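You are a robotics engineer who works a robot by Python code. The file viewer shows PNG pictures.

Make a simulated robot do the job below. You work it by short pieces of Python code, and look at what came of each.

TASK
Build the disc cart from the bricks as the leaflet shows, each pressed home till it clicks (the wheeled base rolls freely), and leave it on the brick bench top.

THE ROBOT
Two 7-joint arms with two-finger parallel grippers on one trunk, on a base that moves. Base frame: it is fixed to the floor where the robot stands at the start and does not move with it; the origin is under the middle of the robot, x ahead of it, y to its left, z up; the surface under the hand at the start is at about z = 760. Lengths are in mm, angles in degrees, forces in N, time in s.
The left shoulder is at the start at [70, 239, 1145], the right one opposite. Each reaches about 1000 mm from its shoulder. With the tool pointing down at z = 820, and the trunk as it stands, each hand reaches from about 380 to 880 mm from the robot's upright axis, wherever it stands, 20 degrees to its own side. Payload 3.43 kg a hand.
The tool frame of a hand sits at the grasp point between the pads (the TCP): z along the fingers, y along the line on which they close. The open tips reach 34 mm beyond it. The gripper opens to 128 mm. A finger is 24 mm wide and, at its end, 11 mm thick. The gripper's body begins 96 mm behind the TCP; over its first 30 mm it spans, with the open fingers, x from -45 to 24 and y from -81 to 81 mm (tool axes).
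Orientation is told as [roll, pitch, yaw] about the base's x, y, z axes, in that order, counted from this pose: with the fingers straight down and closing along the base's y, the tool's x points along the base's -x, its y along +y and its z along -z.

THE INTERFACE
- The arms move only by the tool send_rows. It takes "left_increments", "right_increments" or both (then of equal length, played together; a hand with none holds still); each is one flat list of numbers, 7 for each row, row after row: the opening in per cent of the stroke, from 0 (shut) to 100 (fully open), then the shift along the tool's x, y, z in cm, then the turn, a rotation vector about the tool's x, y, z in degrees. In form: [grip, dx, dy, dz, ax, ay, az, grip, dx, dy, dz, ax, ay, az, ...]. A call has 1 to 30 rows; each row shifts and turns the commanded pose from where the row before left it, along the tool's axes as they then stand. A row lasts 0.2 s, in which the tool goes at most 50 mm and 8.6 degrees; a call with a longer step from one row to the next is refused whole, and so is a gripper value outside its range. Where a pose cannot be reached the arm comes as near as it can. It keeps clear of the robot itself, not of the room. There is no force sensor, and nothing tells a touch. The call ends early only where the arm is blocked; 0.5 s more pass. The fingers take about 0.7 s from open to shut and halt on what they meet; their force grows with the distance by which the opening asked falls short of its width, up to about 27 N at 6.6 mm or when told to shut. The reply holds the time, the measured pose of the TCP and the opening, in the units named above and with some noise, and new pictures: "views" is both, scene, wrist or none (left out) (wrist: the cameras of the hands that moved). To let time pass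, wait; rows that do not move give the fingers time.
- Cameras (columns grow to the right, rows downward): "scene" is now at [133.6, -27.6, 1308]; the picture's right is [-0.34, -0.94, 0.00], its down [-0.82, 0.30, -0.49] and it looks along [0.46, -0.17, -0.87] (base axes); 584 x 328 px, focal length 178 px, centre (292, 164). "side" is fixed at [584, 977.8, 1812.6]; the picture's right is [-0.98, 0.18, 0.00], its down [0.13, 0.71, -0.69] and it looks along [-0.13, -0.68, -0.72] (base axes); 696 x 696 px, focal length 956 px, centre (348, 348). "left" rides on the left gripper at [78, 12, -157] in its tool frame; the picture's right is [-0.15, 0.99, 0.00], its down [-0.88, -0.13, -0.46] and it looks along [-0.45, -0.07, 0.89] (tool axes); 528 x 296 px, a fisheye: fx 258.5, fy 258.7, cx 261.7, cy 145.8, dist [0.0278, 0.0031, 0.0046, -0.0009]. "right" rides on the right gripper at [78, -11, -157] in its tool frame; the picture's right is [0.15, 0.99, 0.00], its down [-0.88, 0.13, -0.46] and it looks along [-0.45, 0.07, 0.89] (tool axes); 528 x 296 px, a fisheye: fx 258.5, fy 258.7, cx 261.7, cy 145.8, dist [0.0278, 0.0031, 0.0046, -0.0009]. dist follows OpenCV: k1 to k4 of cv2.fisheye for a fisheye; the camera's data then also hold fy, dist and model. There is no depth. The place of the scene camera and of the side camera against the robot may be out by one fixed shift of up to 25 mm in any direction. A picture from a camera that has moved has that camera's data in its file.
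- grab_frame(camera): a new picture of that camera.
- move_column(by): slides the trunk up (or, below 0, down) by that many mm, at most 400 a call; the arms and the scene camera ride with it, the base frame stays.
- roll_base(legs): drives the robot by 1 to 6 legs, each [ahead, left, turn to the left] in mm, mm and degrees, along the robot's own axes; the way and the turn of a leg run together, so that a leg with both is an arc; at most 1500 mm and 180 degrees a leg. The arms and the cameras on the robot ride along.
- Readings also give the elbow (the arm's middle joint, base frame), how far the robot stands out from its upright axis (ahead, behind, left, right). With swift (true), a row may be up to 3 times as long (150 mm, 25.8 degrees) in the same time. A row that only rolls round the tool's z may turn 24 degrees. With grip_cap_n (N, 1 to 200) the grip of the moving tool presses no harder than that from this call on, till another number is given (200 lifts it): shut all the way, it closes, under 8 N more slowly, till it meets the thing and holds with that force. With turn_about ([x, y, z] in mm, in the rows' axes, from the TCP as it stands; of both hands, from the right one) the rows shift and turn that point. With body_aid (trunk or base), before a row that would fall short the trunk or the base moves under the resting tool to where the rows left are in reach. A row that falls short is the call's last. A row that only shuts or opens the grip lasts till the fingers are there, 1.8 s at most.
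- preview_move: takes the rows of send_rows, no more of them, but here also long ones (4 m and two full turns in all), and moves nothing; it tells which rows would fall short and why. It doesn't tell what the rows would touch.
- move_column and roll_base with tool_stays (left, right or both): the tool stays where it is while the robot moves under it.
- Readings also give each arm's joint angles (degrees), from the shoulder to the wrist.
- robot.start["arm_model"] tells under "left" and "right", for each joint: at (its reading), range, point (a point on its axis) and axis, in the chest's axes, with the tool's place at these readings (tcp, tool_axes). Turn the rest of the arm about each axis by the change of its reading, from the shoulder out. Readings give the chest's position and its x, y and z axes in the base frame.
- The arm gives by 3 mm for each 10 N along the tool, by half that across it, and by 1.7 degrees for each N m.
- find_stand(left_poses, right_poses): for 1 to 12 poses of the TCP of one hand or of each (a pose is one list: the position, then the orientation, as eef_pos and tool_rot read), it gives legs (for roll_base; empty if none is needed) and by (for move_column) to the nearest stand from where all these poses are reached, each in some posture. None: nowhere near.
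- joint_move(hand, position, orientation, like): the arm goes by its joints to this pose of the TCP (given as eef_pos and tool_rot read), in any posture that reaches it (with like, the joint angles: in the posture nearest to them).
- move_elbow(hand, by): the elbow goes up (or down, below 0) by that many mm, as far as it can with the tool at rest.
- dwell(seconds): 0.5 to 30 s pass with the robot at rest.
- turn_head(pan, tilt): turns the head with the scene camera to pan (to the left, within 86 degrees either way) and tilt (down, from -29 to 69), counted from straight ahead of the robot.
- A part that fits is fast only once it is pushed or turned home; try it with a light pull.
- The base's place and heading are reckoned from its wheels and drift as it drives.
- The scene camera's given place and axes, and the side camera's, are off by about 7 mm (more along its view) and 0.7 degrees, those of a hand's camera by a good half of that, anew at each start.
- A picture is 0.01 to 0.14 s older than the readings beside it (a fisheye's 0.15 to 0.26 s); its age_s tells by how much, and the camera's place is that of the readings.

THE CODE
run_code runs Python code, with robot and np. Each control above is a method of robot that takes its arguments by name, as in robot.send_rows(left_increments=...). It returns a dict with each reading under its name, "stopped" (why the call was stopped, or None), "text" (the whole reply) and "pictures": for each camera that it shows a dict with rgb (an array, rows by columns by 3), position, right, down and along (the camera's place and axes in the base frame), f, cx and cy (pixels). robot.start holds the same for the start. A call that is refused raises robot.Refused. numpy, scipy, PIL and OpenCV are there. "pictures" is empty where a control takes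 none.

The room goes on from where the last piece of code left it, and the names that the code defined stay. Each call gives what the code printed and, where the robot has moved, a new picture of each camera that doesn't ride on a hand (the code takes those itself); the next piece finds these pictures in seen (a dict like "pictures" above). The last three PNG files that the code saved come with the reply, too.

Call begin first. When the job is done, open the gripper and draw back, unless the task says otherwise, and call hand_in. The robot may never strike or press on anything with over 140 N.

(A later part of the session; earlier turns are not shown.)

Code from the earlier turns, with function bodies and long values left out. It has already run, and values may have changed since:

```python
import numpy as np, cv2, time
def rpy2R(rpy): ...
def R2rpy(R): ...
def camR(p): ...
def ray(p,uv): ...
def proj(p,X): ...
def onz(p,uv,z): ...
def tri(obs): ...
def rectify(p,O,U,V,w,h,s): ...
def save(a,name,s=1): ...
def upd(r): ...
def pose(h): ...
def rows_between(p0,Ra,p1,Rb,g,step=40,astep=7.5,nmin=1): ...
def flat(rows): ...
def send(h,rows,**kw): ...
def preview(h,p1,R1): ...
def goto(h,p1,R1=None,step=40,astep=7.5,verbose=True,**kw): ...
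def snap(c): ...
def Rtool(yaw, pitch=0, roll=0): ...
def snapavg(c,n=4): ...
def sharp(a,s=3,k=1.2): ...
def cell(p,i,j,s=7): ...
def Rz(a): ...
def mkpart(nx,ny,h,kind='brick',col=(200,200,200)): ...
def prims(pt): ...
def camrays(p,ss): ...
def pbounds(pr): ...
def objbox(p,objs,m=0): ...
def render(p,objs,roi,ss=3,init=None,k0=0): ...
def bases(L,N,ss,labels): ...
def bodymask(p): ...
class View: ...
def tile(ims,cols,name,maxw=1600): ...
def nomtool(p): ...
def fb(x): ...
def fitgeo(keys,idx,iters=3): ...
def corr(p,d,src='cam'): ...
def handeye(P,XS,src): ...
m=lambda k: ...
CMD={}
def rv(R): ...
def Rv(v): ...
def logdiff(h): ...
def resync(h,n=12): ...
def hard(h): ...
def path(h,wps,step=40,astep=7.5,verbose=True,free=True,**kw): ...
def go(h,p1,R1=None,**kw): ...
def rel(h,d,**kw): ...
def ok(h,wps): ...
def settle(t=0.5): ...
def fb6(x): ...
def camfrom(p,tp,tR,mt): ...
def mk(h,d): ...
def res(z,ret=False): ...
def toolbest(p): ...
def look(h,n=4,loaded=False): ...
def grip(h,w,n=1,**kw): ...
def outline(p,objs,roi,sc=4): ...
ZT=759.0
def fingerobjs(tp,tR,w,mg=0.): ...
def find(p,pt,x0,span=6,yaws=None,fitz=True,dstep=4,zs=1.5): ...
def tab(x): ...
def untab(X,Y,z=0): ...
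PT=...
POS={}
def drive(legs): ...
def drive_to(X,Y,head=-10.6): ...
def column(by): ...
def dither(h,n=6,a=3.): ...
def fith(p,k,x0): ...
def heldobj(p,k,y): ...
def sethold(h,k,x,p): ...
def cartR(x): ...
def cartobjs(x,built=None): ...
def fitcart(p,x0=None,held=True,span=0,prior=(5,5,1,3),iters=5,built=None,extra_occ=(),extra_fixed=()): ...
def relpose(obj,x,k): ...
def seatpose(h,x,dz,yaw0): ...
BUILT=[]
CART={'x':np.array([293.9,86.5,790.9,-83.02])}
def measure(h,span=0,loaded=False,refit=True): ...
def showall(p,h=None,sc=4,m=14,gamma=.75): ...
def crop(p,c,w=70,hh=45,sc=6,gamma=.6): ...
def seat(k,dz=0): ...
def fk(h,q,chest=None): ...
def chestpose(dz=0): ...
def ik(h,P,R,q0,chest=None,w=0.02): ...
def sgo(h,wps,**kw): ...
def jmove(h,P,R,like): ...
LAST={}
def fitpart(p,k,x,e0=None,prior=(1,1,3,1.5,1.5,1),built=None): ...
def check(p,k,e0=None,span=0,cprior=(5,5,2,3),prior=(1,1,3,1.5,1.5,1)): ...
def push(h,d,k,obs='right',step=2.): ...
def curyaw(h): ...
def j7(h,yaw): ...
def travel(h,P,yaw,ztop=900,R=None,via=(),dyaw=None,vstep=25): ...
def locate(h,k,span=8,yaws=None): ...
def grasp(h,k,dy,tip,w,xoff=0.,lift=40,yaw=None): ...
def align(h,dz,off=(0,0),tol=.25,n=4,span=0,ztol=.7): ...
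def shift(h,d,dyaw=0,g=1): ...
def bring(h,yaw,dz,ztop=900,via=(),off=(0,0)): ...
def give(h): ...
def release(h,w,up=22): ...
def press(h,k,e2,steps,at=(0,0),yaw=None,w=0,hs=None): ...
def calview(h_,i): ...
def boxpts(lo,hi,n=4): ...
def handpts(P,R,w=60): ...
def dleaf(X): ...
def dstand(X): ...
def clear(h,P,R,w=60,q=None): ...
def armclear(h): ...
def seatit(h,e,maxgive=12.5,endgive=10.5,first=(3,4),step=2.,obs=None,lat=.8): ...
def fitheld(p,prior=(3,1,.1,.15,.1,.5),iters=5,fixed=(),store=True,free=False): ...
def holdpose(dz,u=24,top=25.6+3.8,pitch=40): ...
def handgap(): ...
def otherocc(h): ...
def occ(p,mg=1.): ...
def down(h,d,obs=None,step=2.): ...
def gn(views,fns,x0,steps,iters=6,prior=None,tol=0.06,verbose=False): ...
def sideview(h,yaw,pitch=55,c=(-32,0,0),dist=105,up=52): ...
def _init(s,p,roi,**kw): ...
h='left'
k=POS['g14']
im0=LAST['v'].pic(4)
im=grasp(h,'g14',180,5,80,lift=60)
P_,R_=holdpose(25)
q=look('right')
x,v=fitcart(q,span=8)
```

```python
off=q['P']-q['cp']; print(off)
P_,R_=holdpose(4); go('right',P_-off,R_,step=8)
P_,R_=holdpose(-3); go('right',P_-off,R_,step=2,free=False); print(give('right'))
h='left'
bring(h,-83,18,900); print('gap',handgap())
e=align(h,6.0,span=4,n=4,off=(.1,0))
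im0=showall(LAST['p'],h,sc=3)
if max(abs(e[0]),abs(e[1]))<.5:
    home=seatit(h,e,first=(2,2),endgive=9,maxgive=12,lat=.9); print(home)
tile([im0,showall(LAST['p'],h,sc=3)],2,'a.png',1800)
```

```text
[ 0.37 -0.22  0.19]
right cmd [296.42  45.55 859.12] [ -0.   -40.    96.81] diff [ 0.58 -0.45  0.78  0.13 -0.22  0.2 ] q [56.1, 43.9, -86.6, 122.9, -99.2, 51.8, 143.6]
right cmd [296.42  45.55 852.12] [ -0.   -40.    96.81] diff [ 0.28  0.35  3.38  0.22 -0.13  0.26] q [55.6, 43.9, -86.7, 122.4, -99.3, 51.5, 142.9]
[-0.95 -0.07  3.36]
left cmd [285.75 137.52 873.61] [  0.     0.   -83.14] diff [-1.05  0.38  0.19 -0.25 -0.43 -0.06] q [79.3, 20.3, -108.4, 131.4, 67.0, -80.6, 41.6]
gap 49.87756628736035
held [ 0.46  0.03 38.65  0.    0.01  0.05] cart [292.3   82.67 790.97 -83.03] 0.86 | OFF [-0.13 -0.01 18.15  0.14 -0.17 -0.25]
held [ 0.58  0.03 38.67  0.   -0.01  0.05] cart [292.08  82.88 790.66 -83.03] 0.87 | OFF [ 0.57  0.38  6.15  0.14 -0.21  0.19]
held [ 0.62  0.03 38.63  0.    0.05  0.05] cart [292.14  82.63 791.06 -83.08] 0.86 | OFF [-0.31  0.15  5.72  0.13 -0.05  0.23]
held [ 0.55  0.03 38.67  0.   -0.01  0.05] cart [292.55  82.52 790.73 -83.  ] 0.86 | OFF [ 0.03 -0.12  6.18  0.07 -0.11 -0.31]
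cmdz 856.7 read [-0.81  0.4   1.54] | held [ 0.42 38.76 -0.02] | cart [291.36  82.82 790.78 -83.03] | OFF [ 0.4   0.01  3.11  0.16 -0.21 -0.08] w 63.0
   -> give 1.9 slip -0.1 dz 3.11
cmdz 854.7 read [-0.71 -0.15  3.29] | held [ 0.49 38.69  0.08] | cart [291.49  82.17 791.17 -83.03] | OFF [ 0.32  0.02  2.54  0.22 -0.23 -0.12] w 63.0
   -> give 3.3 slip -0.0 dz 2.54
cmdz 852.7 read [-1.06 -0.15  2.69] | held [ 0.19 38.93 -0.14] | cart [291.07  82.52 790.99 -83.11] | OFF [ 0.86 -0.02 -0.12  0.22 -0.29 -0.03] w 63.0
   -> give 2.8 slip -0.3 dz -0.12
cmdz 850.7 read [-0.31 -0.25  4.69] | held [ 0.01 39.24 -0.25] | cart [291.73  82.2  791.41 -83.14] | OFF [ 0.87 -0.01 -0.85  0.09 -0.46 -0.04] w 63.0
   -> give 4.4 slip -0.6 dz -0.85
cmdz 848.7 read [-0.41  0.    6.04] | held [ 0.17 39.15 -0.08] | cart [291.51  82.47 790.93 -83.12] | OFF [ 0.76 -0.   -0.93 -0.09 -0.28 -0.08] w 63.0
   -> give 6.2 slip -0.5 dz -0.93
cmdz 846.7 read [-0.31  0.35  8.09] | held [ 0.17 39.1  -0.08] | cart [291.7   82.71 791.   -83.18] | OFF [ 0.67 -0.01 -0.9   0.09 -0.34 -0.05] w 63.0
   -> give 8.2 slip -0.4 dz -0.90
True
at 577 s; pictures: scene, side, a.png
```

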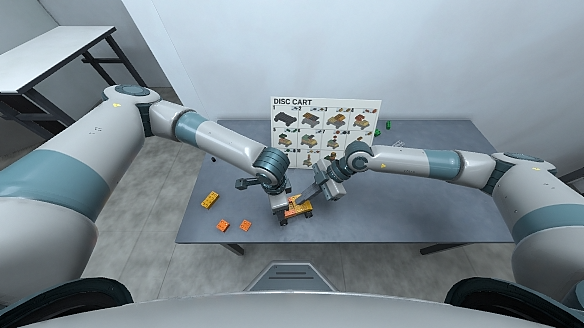

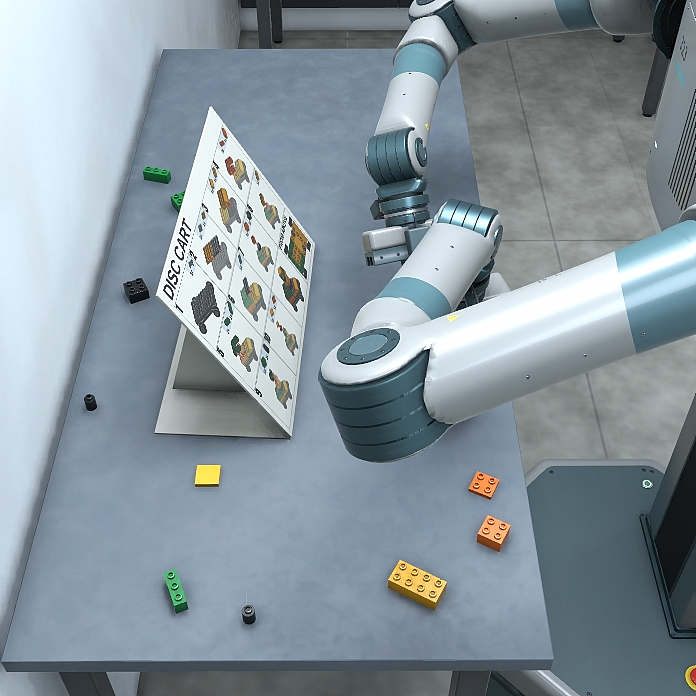

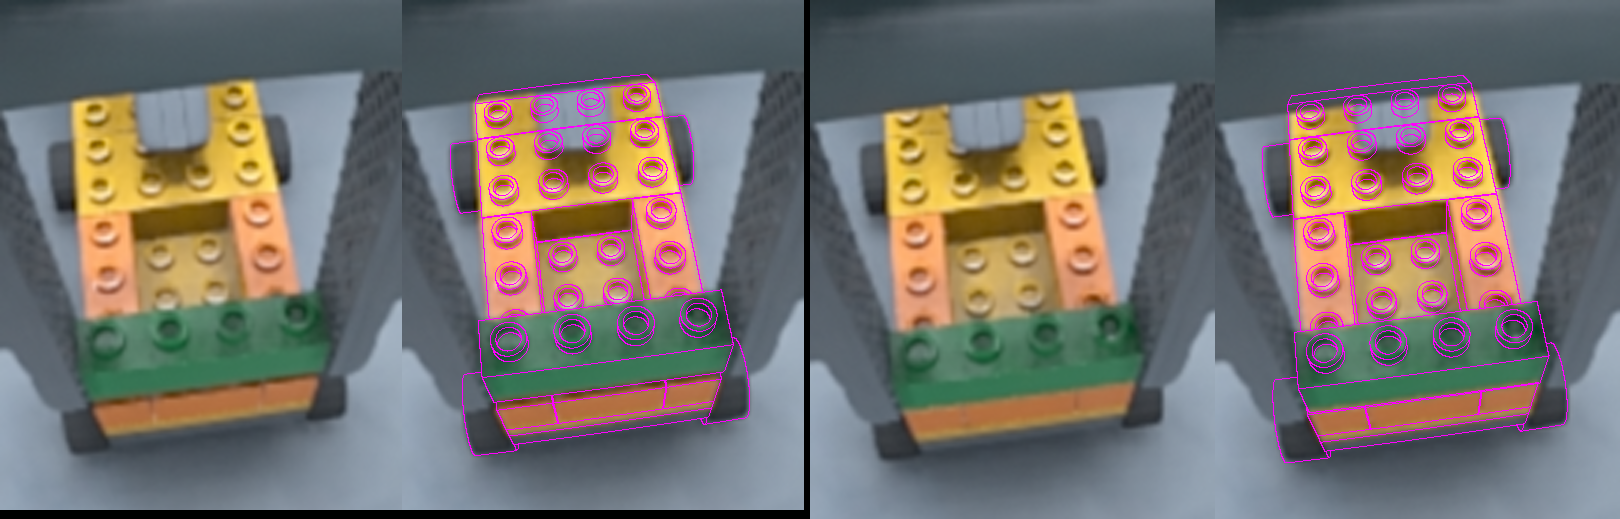

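```python
release(h,78,32); BUILT.append('g14')
rel('right',[0,0,6],step=2,free=False); sgo('right',[(CMD['right'][0]+[0,-40,30],None,15),([305,-150,930],None)])
grip(h,90); p=look(h); x,e,v=check(p,'g14'); CART['x']=x
k=POS['g13a']; grip(h,50)
travel(h,[k[0],k[1],850],k[3]-180,900); armclear(h)
locate(h,'g13a'); im0=LAST['v'].pic(4)
im=grasp(h,'g13a',180,4,32,lift=60)
tile([im0,im],2,'a.png')
```

```text
right cmd [296.42  45.55 858.12] [ -0.   -40.    96.81] diff [-1.52 -0.65  0.68  0.02 -0.15  0.16] q [56.8, 44.0, -87.5, 122.9, -99.1, 51.2, 143.7]
right cmd [ 305. -150.  930.] [ -0.   -40.    96.81] diff [ 0.3  -1.   -0.3   0.12 -0.14  0.26] q [61.9, 66.5, -79.8, 117.8, -70.3, 61.5, 112.0]
check g14 cart [292.15  81.78 791.02 -83.16] OFF [ 0.44  0.24 -0.24  0.73 -0.38 -0.29] 0.90 0.89
left cmd [680.96 353.76 850.  ] [  0.     0.   -76.99] diff [ 0.24 -0.36 -0.8  -0.03 -0.31  0.19] q [81.8, 36.3, -104.1, 67.8, 90.7, -69.5, -34.5]
now: hand-leaflet 192 arm-leaflet 207 wall 144 elbow [420.7, 543.0, 1204.5]
found g13a [676.42 355.13 758.94 102.79] score 0.82 in tool [ 2.74 -4.48 90.59]
found g13a [676.51 354.11 757.64 102.88] score 0.68 in tool [-0.9  -0.48 64.45]
gripped g13a w 14.7 [ 0.34  0.07 38.    0.    0.    0.83] 0.53
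lifted w 14.7 [ 0.14  0.03 38.09  0.   -0.04  0.05] 0.71
at 597 s; pictures: scene, side, a.png
```

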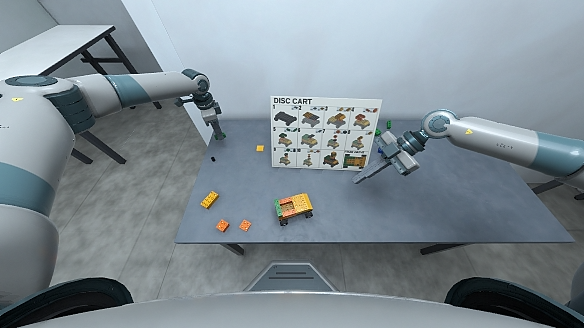

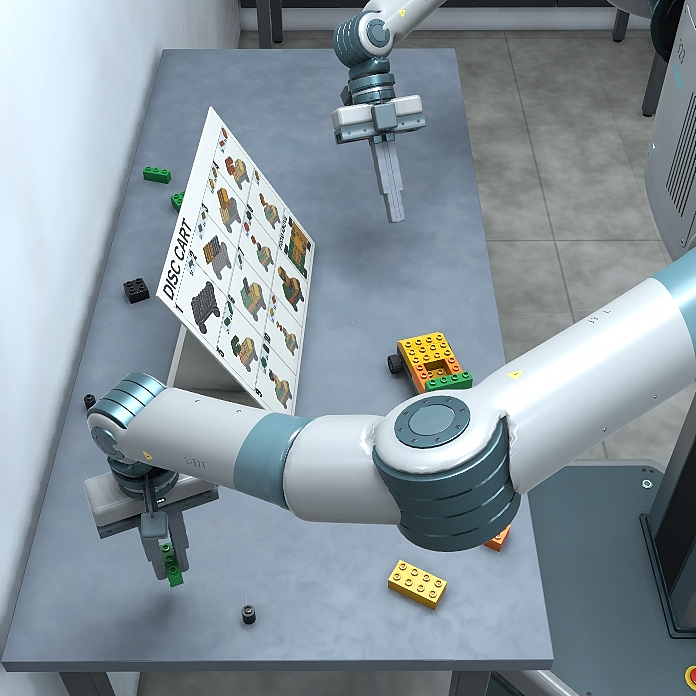

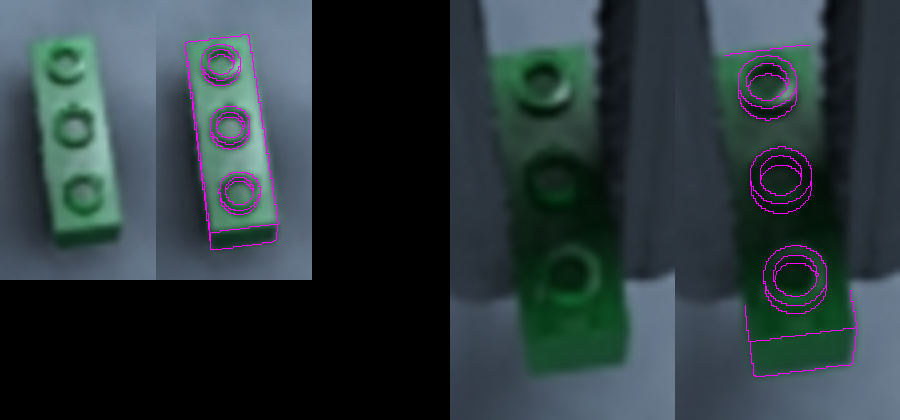

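```python
def place(h,yaw,off,high=26,aim=(.2,0),first=(2,2),endgive=9,maxgive=12,span=4,ztop=900,via=(),hov=6.0,lat=1.0):
    bring(h,yaw,high+4,ztop,off=off,via=via)
    if np.abs(off).max()>0:
        e=align(h,high,off=off,span=span,n=2,tol=.6,ztol=2); shift(h,[0,0,hov+1-e[2]]); span=0
    e=align(h,hov,off=aim,n=5,span=span)
    im0=showall(LAST['p'],h,sc=3); home=False
    if np.abs(e[:2]-aim).max()<.45:
        home=seatit(h,e,first=first,endgive=endgive,maxgive=maxgive,lat=lat)
    print('HOME',home); tile([im0,showall(LAST['p'],h,sc=3)],2,'a.png',1800); return home
place(h,-83,(2,0),via=[(450,260,900)])
```

```text
left cmd [313.34 106.33 884.7 ] [  0.     0.   -83.11] diff [ 1.36  0.67  0.2  -0.48 -0.16  0.11] q [82.0, 18.0, -106.3, 125.4, 72.1, -79.2, 37.5]
held [ 0.36  0.03 38.09  0.   -0.03  0.05] cart [291.63  81.99 791.11 -83.19] 0.86 | OFF [ 2.14  0.66 29.54  0.07 -0.33  0.16]
held [ 0.38  0.03 38.1   0.   -0.    0.05] cart [291.96  82.31 791.27 -83.31] 0.85 | OFF [ 1.66 -0.93 26.38  0.01 -0.25  0.2 ]
held [ 0.38  0.03 38.08  0.    0.01  0.05] cart [291.97  82.26 791.11 -83.3 ] 0.86 | OFF [ 2.04 -0.26  6.71  0.02 -0.23  0.17]
held [ 0.38  0.03 38.07  0.   -0.    0.05] cart [292.23  82.24 791.26 -83.19] 0.86 | OFF [ 0.57 -0.94  5.85  0.01 -0.18 -0.31]
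held [ 0.41  0.03 38.08  0.   -0.    0.05] cart [292.    82.19 791.07 -83.3 ] 0.86 | OFF [-0.12  0.36  6.15  0.   -0.18  0.17]
held [ 0.41  0.03 38.07  0.   -0.02  0.05] cart [291.86  82.67 790.82 -83.37] 0.87 | OFF [ 0.7   0.    6.42  0.02 -0.18  0.15]
held [ 0.39  0.03 38.08  0.   -0.01  0.05] cart [292.35  82.74 791.15 -83.11] 0.86 | OFF [ 0.58 -0.03  5.63 -0.02 -0.05 -0.37]
cmdz 856.3 read [ 1.04 -0.27  0.07] | held [ 0.39 38.06  0.05] | cart [293.12  82.39 790.01 -83.22] | OFF [ 0.2   0.03  2.72 -0.    0.01 -0.32] w 14.7
   -> give 1.4 slip 0.0 dz 2.72
cmdz 854.3 read [ 0.44 -1.17  1.87] | held [ 0.38 38.06  0.1 ] | cart [292.56  81.39 790.58 -83.21] | OFF [ 0.24  0.01  1.96  0.   -0.14 -0.33] w 14.7
   -> give 2.6 slip 0.0 dz 1.96
cmdz 852.3 read [ 0.69 -1.22  2.77] | held [ 0.35 38.06  0.05] | cart [292.74  81.31 790.74 -83.19] | OFF [ 0.26  0.03  0.7  -0.09 -0.21 -0.35] w 14.7
   -> give 3.4 slip 0.0 dz 0.70
cmdz 850.3 read [ 1.34 -1.42  2.67] | held [ 0.37 38.04  0.03] | cart [293.42  81.22 790.41 -83.23] | OFF [ 0.27  0.02 -1.04 -0.   -0.12 -0.36] w 14.7
   -> give 3.6 slip 0.0 dz -1.04
cmdz 848.3 read [-0.16 -2.27  4.52] | held [ 0.4  38.    0.02] | cart [291.92  80.39 790.35 -83.17] | OFF [ 0.24  0.03 -1.11 -0.04 -0.07 -0.36] w 14.7
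   -> give 5.5 slip 0.1 dz -1.11
cmdz 846.3 read [-0.26 -1.87  6.52] | held [ 0.3  38.1  -0.01] | cart [291.84  80.8  790.35 -83.17] | OFF [ 0.35  0.03 -1.2  -0.01 -0.1  -0.37] w 14.7
   -> give 7.5 slip -0.0 dz -1.20
cmdz 844.3 read [-0.11 -2.02  8.47] | held [ 0.37 38.04  0.03] | cart [291.95  80.63 790.32 -83.18] | OFF [ 0.28  0.04 -1.16 -0.05 -0.08 -0.38] w 14.7
   -> give 9.5 slip 0.0 dz -1.16
HOME True
at 616 s; pictures: scene, side, a.png
```

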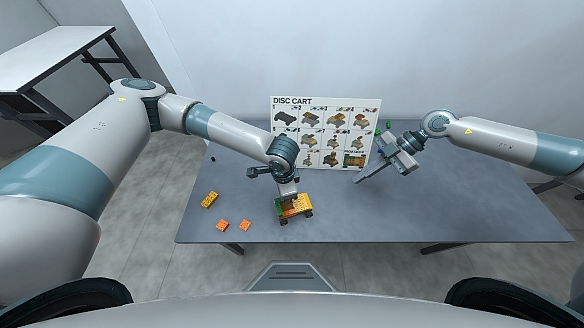

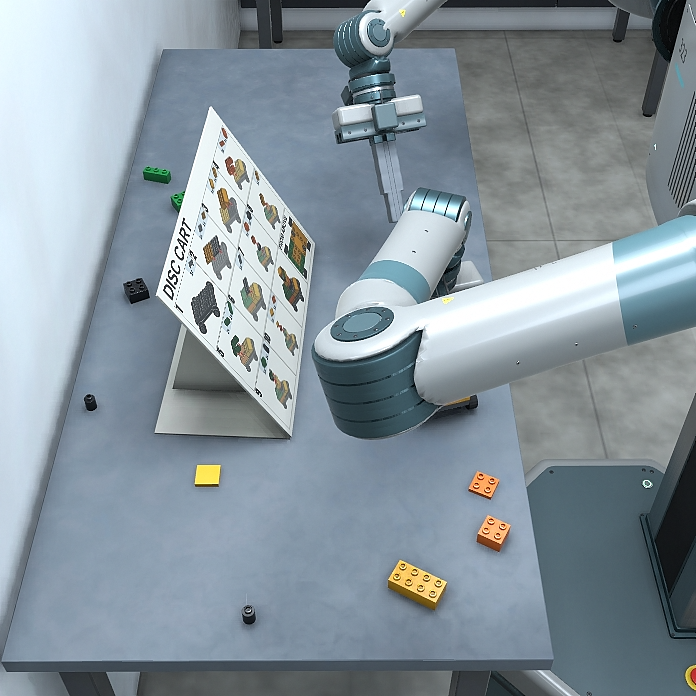

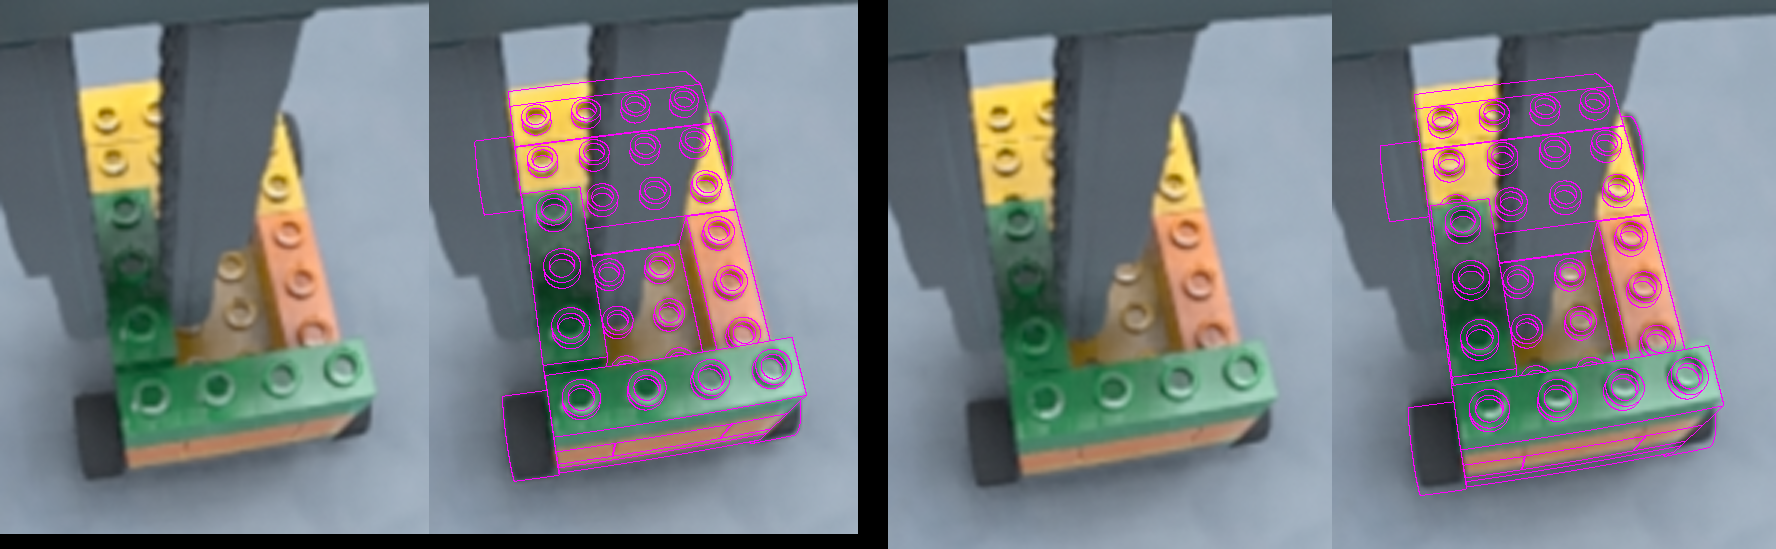

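```python
release(h,26,32); BUILT.append('g13a'); grip(h,90)
p=look(h); x,e,v=check(p,'g13a'); CART['x']=x
travel('left',untab(300,400,1000),-83,950)
sgo('right',[(untab(300,-150,1000),Rtool(130,15)),(untab(300,-160,1000),Rtool(200)),(untab(300,-160,1000),Rtool(270)),(untab(300,-160,1000),Rtool(333))])
grip('right',90)
drive_to(-45,-150)
dither('right',4)
sgo('right',[(untab(600,-380,900),Rtool(-20))]); armclear('right')
p=look('right'); save(p['rgb'][::-1,::-1],'a.png',2.5)
```

```text
check g13a cart [292.52  81.3  791.14 -83.15] OFF [ 0.23 -0.4  -0.74 -1.19 -0.18 -0.86] 0.88 0.85
left cmd [ 368.46  337.99 1000.  ] [  0.   0. -83.] diff [ 1.14 -0.99  0.1  -0.3  -0.04 -0.1 ] q [95.9, 57.1, -102.1, 138.6, 86.6, -82.6, 8.5]
right cmd [ 265.45 -212.46 1000.  ] [  0.   0. -27.] diff [-0.65 -1.74  2.2   0.27  0.09  0.2 ] q [81.9, 65.6, -83.7, 138.4, -93.0, 91.5, -90.9]
left diff after drive [ 0.23 -0.1   0.2  -0.1  -0.01 -0.  ]
right diff after drive [ 1.6  -0.63  1.   -0.05 -0.31  0.3 ]
base [ -71.8 -138.5  -10.6] table [ -45.1  -149.34]
resync right [ 0.54  0.09  0.8   0.04 -0.18  0.24]
right cmd [ 519.86 -483.89  900.  ] [  0.   0. -20.] diff [ 0.04  1.89  1.    0.07  0.19 -0.3 ] q [75.3, 38.9, -86.8, 91.6, -101.5, 84.1, -117.1]
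now: hand-leaflet 120 arm-leaflet 166 wall 162 elbow [247.7, -686.1, 1176.7]
at 642 s; pictures: scene, side, a.png
```

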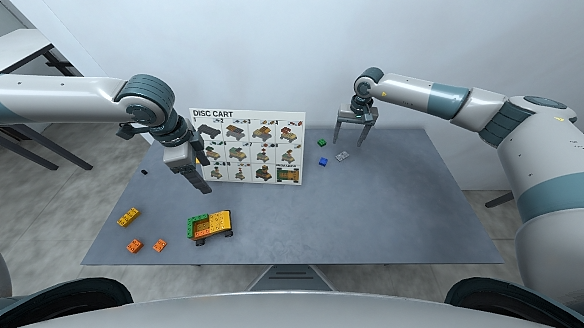

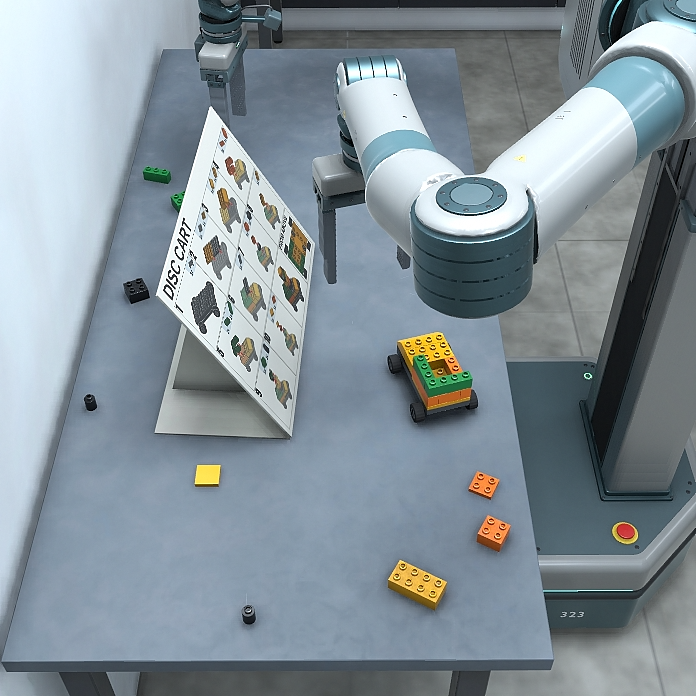

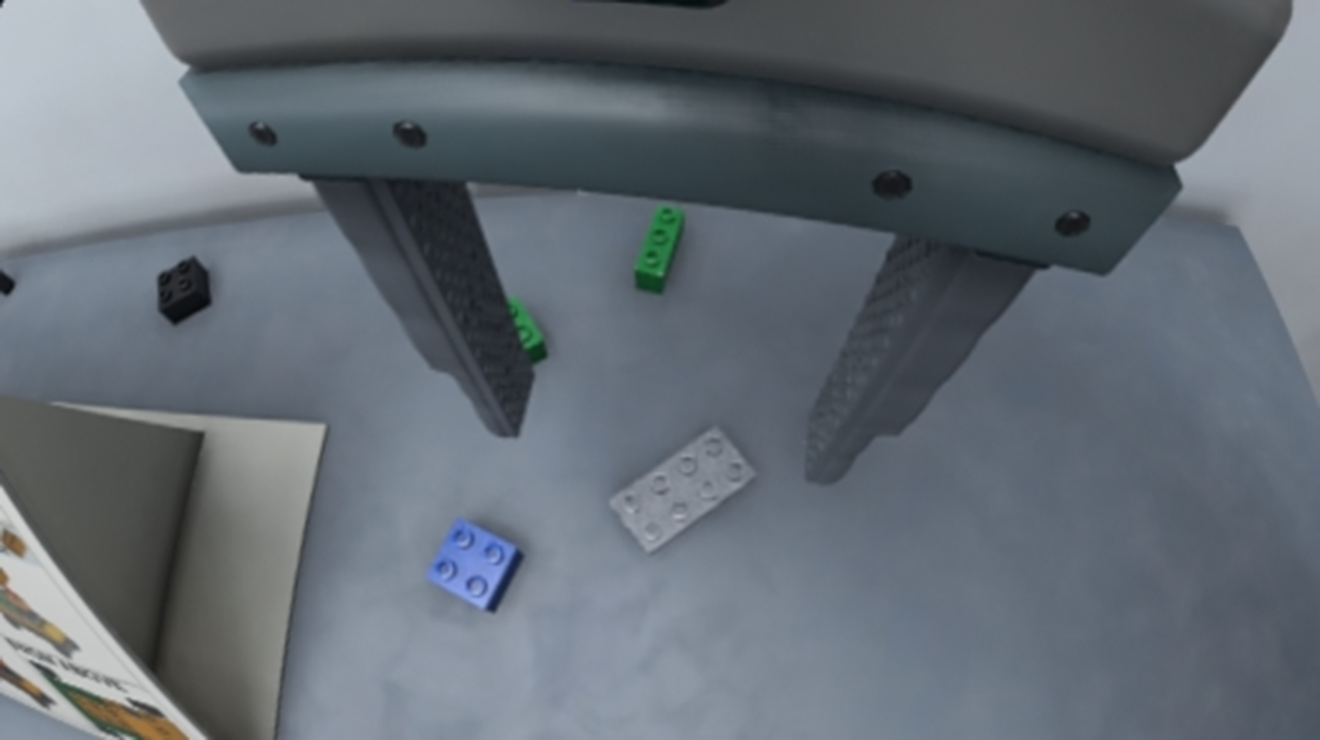

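```python
def frompx(p,uv,k,sc=2.5):
    u,v=527-(uv[0]+.5)/sc+.5,295-(uv[1]+.5)/sc+.5; c=onz(p,(u,v),ZT+PT[k]['h'])[0]; c[2]=ZT; return c
ims=[]
for k,uv,sym in [('gray',(683,487),180),('blue',(470,561),90),('g13b',(660,240),180),('k22',(178,281),90)]:
    x,v=find(p,PT[k],np.r_[frompx(p,uv,k),0],span=0,yaws=np.arange(0,sym,10),zs=.7); POS[k]=x; print(k,x,tab(x),round(v.score,2)); ims.append(v.pic(4))
tile(ims,2,'a.png')
def px2(p,uv,z,sc=2.5): return onz(p,(527-uv[0]/sc,295-uv[1]/sc),z)[0]
print('table edge',[tab(px2(p,uv,759)) for uv in [(100,235),(300,210),(520,196),(1200,225)]])
print('foot corner',tab(px2(p,(327,424),762)),'gusset',tab(px2(p,(203,432),762)))
sc=seen['scene']; save(sc['rgb'],'b.png',3)
```

```text
gray [ 527.34 -493.74  758.89   24.6 ] [ 609.17 -388.31] 0.77
blue [ 507.79 -392.58  758.39   54.07] [ 571.34 -292.47] 0.9
g13b [ 663.52 -510.26  759.16  153.37] [ 746.05 -379.49] 0.92
k22 [ 710.36 -199.04  758.8    16.78] [734.85 -64.97] 0.96
table edge [array([804.01,  69.46]), array([ 801.15, -134.83]), array([ 798.21, -292.97]), array([ 797.18, -809.82])]
foot corner [ 643.57 -199.75] gusset [ 637.5  -114.35]
at 642 s; pictures: a.png, b.png
```

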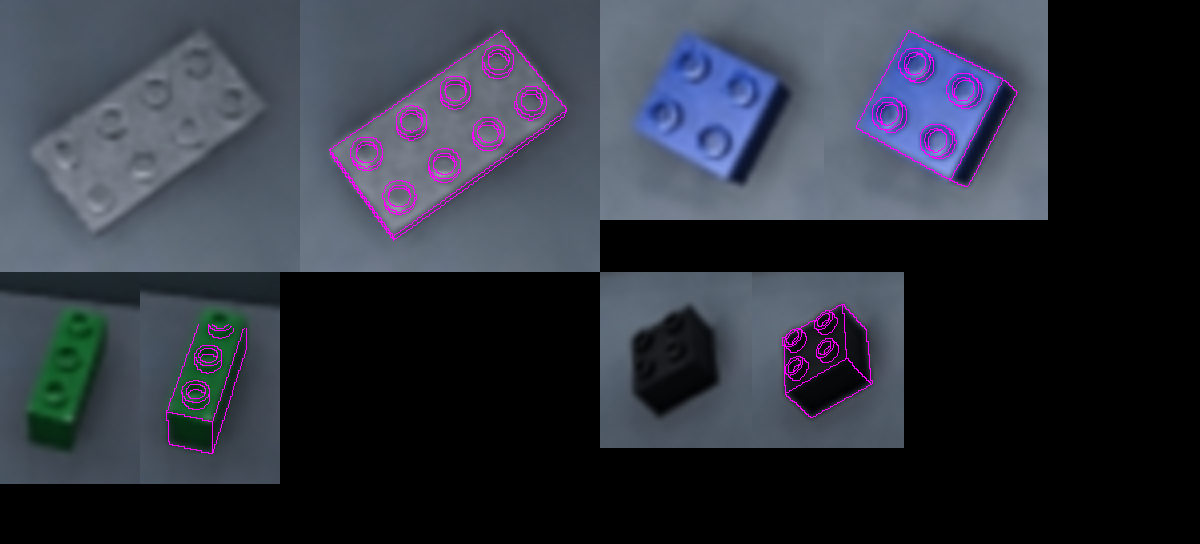

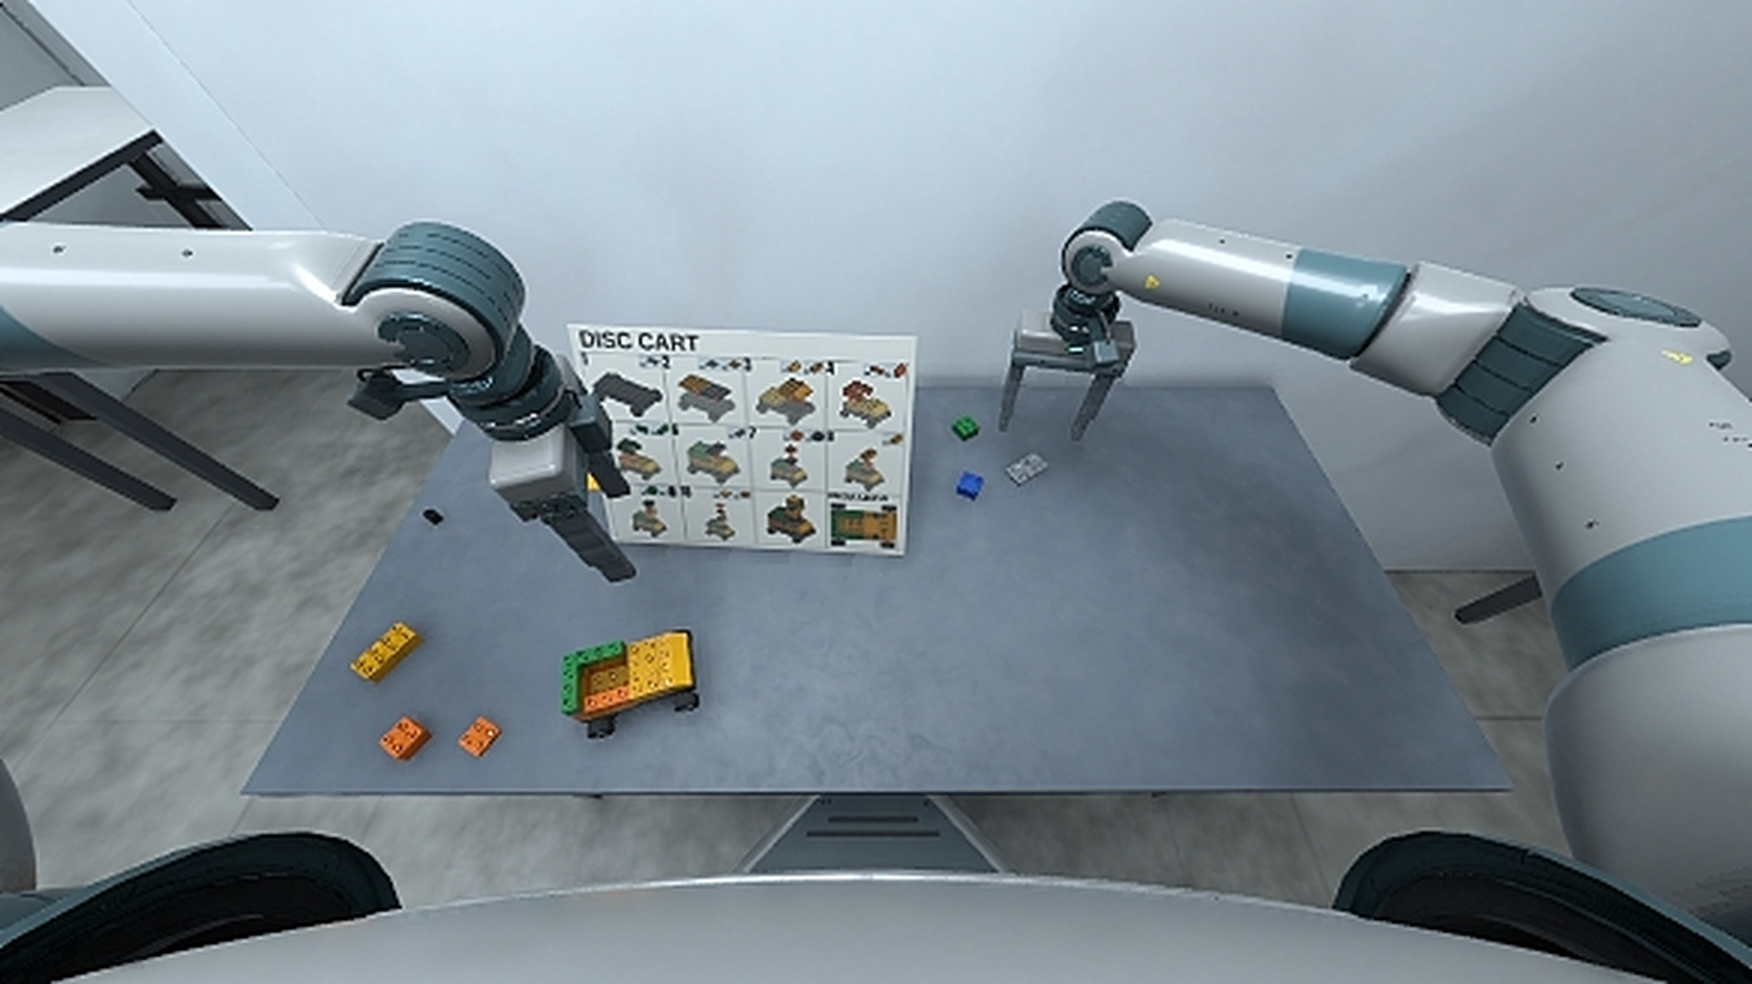

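```python
print('wall foot',[tab(onz(sc,(u/3,570/3),0)[0]) for u in (1390,1520)],'table back edge',[tab(onz(sc,(u/3,388/3),759)[0]) for u in (930,1270)])
k=POS['g13b']; R_=Rtool(k[3]-180)
for z in (797,860): clear('right',[k[0],k[1],z],R_,32)
print(ok('right',[([k[0],k[1],860],R_),([k[0],k[1],797],R_)]))
```

```text
wall foot [array([  826.93, -1681.99]), array([  828.36, -2070.9 ])] table back edge [array([ 805.49, -242.12]), array([ 807.84, -855.24])]
clear: leaflet 150 stand 132 wall 13 arm-leaflet 166 | ik err 0.0 margin 26 [  72.   13.  -90.   29.  -95.   73. -146.]
clear: leaflet 141 stand 133 wall 13 arm-leaflet 188 | ik err 0.0 margin 32 [  77.   18.  -92.   41.  -94.   77. -140.]
True
at 642 s; pictures: scene, side
```

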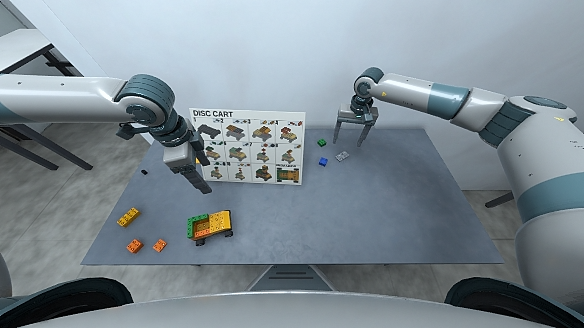

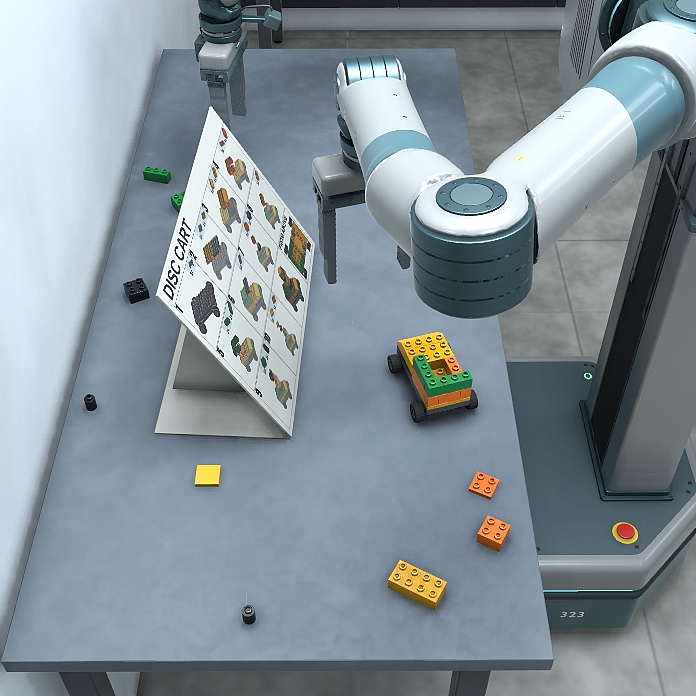

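```python
h='right'; grip(h,32)
sgo(h,[(np.r_[k[:2],860]-Rz(-10.6)@[30,0,0],R_),(np.r_[k[:2],850]-Rz(-10.6)@[5,0,0],R_,8)]); armclear(h)
locate(h,'g13b',span=4); im0=LAST['v'].pic(4)
im=grasp(h,'g13b',180,4,30,xoff=-2,lift=35); armclear(h)
sgo(h,[(untab(660,-380,850),None,20),(untab(400,-420,960),Rtool(-83))])
tile([im0,im],2,'a.png')
```

```text
right cmd [ 658.6  -509.34  850.  ] [  0.     0.   -26.63] diff [ 0.4   0.54  0.5  -0.09  0.04 -0.07] q [74.6, 19.6, -85.8, 45.3, -99.9, 78.8, -137.5]
now: hand-leaflet 138 arm-leaflet 186 wall 18 elbow [329.8, -565.3, 1157.6]
found g13b [ 663.25 -508.79  758.19  153.34] score 0.78 in tool [-3.57  2.46 92.28]
found g13b [ 663.21 -509.07  759.35  153.31] score 0.73 in tool [-1.6  -0.51 62.71]
gripped g13b w 14.9 [-2.25  0.07 38.7   0.    0.    0.18] 0.65
lifted w 14.9 [-2.28  0.25 38.71  0.   -0.11  0.  ] 0.60
now: hand-leaflet 141 arm-leaflet 179 wall 15 elbow [326.6, -557.3, 1151.3]
right cmd [ 315.91 -486.41  960.  ] [  0.   0. -83.] diff [ 0.59 -0.19 -0.2  -0.27 -0.23 -0.2 ] q [73.6, 58.5, -82.2, 132.9, -100.9, 91.4, -33.4]
at 657 s; pictures: scene, side, a.png
```

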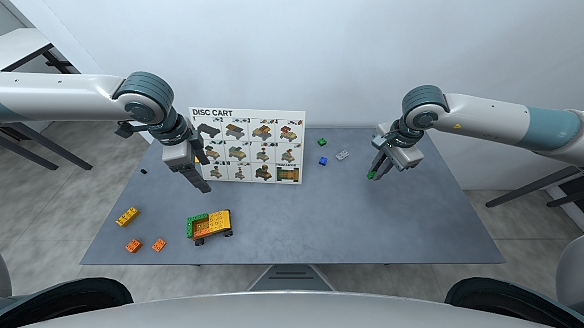

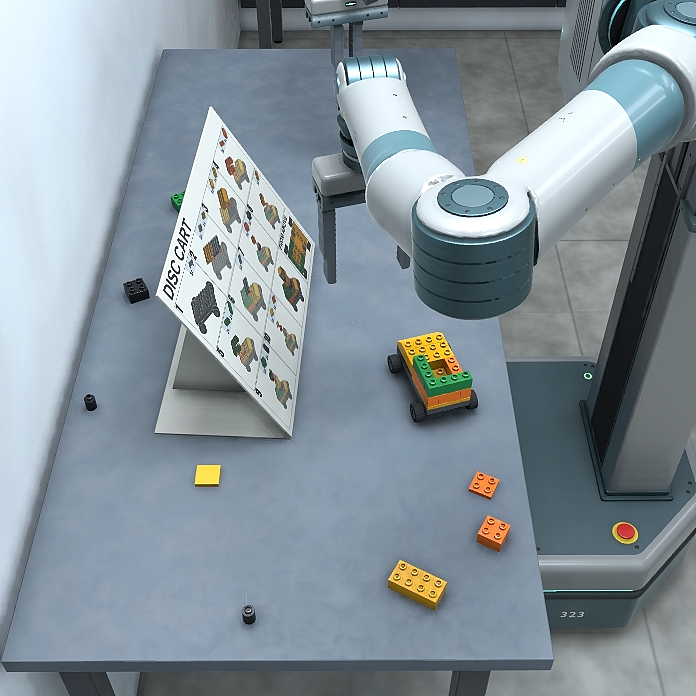

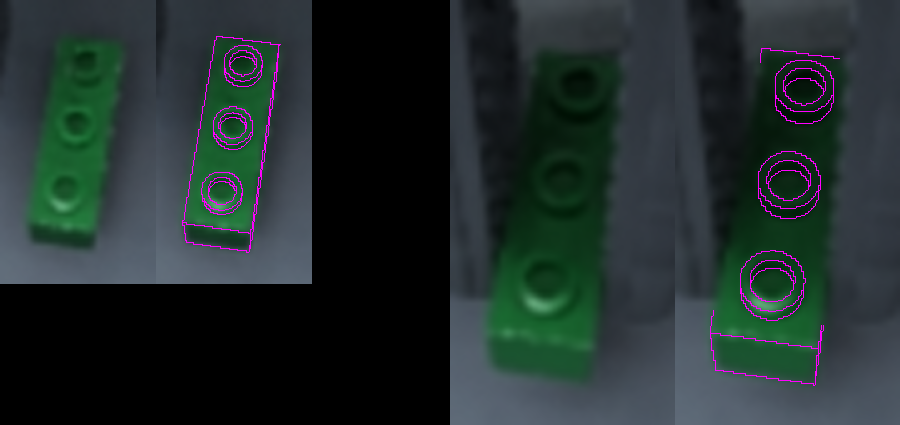

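```python
drive_to(-130,120)
dither('right',4)
travel('left',untab(330,480,980),-83,980)
place('right',-83,(2,0),span=8,ztop=920,aim=(.1,0))
```

```text
left diff after drive [ 3.5  -2.85 -0.6  -0.1  -0.01 -0.5 ]
right diff after drive [-2.54 -1.98  0.1  -0.19 -0.12 -0.7 ]
base [-109.8  137.7  -10.1] table [-133.26  115.15]
resync right [-2.58 -2.46  0.12 -0.14 -0.04 -0.68]
left cmd [412.67 411.11 980.  ] [  0.   0. -83.] diff [ 4.93 -5.31 -1.1  -0.1  -0.01 -0.7 ] q [92.4, 67.6, -101.0, 125.9, 85.4, -82.1, -15.0]
right cmd [265.55 102.51 885.46] [  0.     0.   -83.15] diff [-0.75 -0.21 -0.86  0.04 -0.3   0.05] q [68.9, 11.7, -94.2, 123.9, -112.4, 94.6, 4.8]
held [-1.73  0.25 38.73  0.    0.    0.  ] cart [291.93  81.06 791.98 -83.25] 0.83 | OFF [ 1.11  0.1  28.93  0.25 -0.03  0.09]
held [-2.08  0.25 38.77  0.   -0.    0.  ] cart [292.06  80.36 791.73 -83.28] 0.82 | OFF [ 1.55 -0.03 26.2   0.24 -0.04  0.07]
held [-2.    0.25 38.72  0.    0.03  0.  ] cart [292.14  80.8  792.04 -83.38] 0.85 | OFF [ 1.88  0.35  6.66  0.11 -0.03  0.1 ]
held [-2.02  0.25 38.72  0.    0.02  0.  ] cart [291.73  80.3  792.16 -83.31] 0.84 | OFF [ 0.05  0.82  5.72  0.15 -0.09  0.02]
held [-2.    0.25 38.72  0.    0.01  0.  ] cart [291.89  80.22 792.1  -83.29] 0.85 | OFF [-0.14 -0.25  6.09  0.13 -0.05  0.05]
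held [-2.    0.25 38.72  0.    0.01  0.  ] cart [292.08  80.01 791.98 -83.3 ] 0.85 | OFF [-0.25 -0.3   6.18  0.13 -0.05  0.05]
held [-1.99  0.25 38.72  0.    0.    0.  ] cart [292.21  79.87 791.9  -83.3 ] 0.85 | OFF [-0.22 -0.27  6.15  0.13 -0.06  0.03]
cmdz 857.8 read [-0.78  1.68  1.02] | held [-1.97 38.74  0.05] | cart [291.3   81.49 791.78 -83.19] | OFF [-0.04  0.05  2.73  0.16 -0.   -0.07] w 14.9
   -> give 1.5 slip -0.0 dz 2.73
cmdz 855.8 read [-1.08  0.88  1.47] | held [-2.26 39.05  0.11] | cart [291.08  80.77 791.47 -83.1 ] | OFF [ 0.25  0.05  1.18  0.24  0.1  -0.03] w 14.9
   -> give 2.2 slip -0.3 dz 1.18
cmdz 853.8 read [-0.68  1.33  2.12] | held [-2.01 38.75  0.02] | cart [291.47  81.16 791.31 -83.08] | OFF [-0.06  0.02  0.3   0.16  0.   -0.05] w 14.9
   -> give 3.0 slip -0.0 dz 0.30
cmdz 851.8 read [-0.18  0.28  3.47] | held [-2.03 38.64 -0.09] | cart [291.84  80.12 791.16 -83.08] | OFF [-0.08  0.06 -0.1   0.02  0.02 -0.04] w 14.9
   -> give 4.5 slip 0.1 dz -0.10
cmdz 849.8 read [-0.13  0.48  5.47] | held [-2.17 38.84 -0.02] | cart [291.81  80.34 791.26 -83.11] | OFF [ 0.09  0.1  -0.4  -0.01  0.08 -0.01] w 14.9
   -> give 6.4 slip -0.1 dz -0.40
cmdz 847.8 read [-0.33  1.63  7.97] | held [-2.01 38.71 -0.  ] | cart [291.62  81.48 791.76 -83.1 ] | OFF [-0.07  0.11 -0.27  0.01  0.08 -0.01] w 14.9
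   -> give 8.4 slip 0.0 dz -0.27
HOME True
at 680 s; pictures: scene, side, a.png
```

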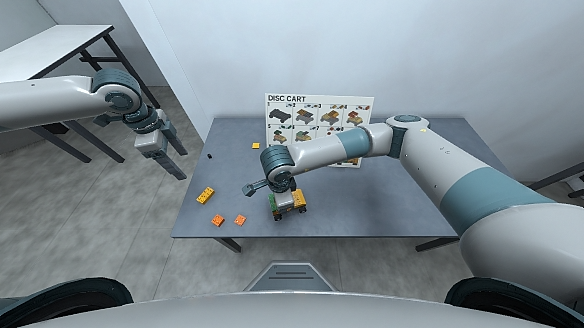

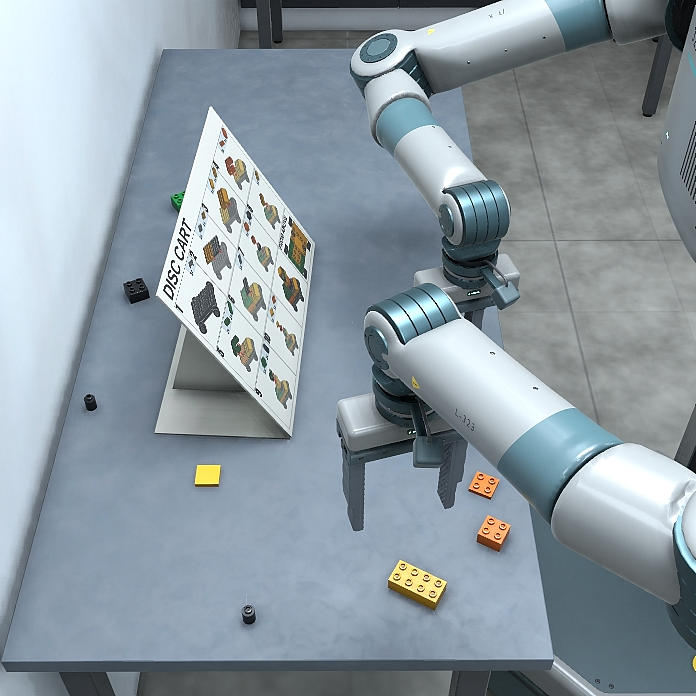

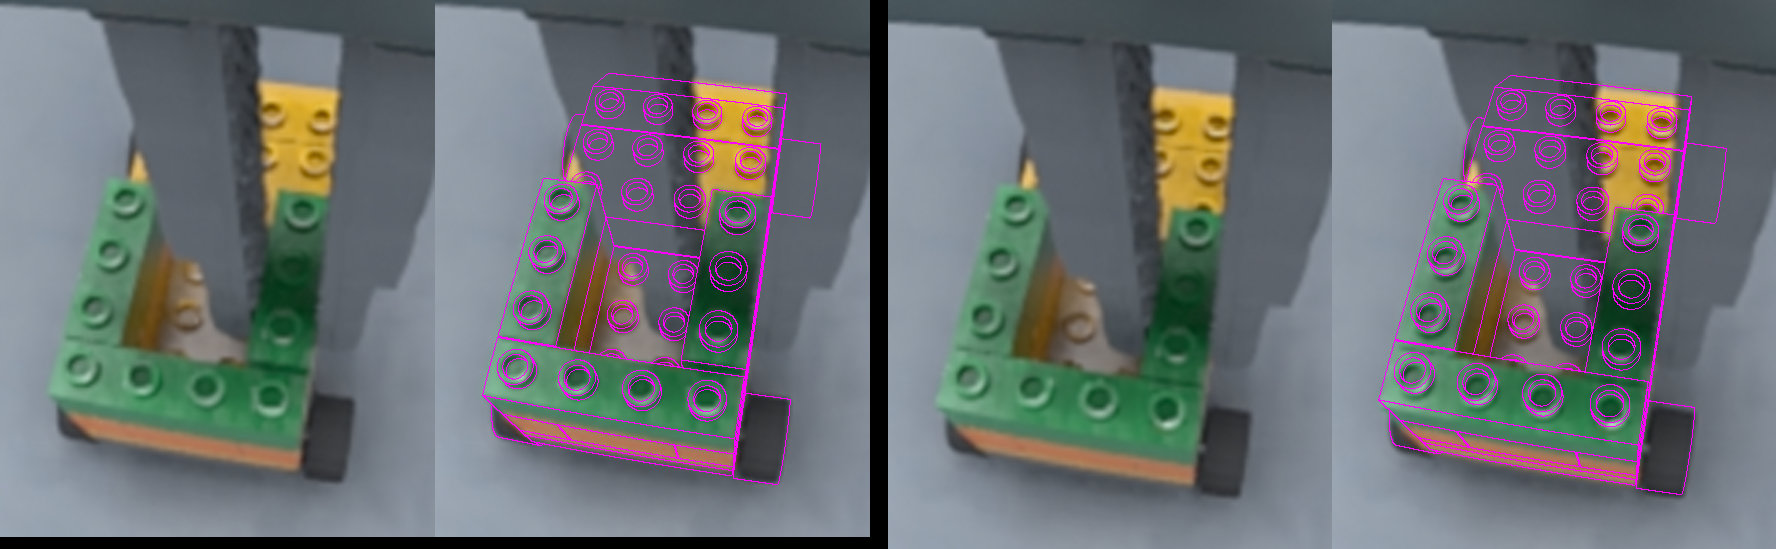

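```python
h='right'
release(h,26,32); BUILT.append('g13b'); grip(h,90)
p=look(h); x,e,v=check(p,'g13b'); CART['x']=x
travel('right',untab(350,-300,930),-30,920)
resync('left',1); dither('left',4)
grip('left',128)
sgo('left',[([340,290,930],Rtool(-90,30)),sideview('left',-108,c=(-32,0,15))])
q=look('left',6); x,v=fitcart(q,span=8,prior=(5,5,3,1)); old=CART['x']; CART['x']=x
for k in ['g14','g13a','g13b']: check(q,k,cprior=(5,5,3,1),prior=(.2,.2,3,.5,.5,.2))
save(showall(q,sc=6),'a.png'); CART['x']=old
k=POS['gray']; clear('right',[k[0],k[1],794],Rtool(k[3]),80); print(j7('right',k[3]),j7('right',k[3]-180))
```

```text
check g13b cart [291.92  80.44 791.47 -83.03] OFF [-0.11 -0.42 -0.17 -1.48  0.82 -0.34] 0.85 0.82
right cmd [ 288.84 -359.26  930.  ] [  0.   0. -30.] diff [-0.54  1.26 -1.    0.19  0.12 -0.2 ] q [78.0, 72.6, -91.6, 118.3, -99.3, 80.2, -113.5]
resync left [-0.38  0.72  0.96  0.11  0.05  0.08]
left cmd [320.48 212.06 858.47] [  -0.  -55. -108.] diff [-1.28  0.74 -0.77 -0.23 -0.05  0.06] q [59.1, 61.3, -97.9, 117.0, 119.5, -32.0, -77.8]
check g14 cart [291.64  80.03 791.45 -83.07] OFF [ 0.75 -0.09  0.14  0.34 -1.32 -0.03] 0.72 0.76
check g13a cart [291.65  79.74 791.46 -82.94] OFF [-0.27 -0.38  0.11 -1.26  0.21 -0.79] 0.70 0.95
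check g13b cart [291.6   79.73 791.47 -82.98] OFF [-0.03 -0.01 -0.03 -0.08  0.07  0.01] 0.72 0.60
clear: leaflet 135 stand 134 wall 143 arm-leaflet 90 | ik err 95.9 margin 0 [  91.   41. -138.   70.  -90.   42. -172.]
(np.float64(54.60251394059935), np.float64(-168.00251394059936)) (np.float64(-125.39748605940065), np.float64(11.997486059400643))
at 695 s; pictures: scene, side, a.png
```

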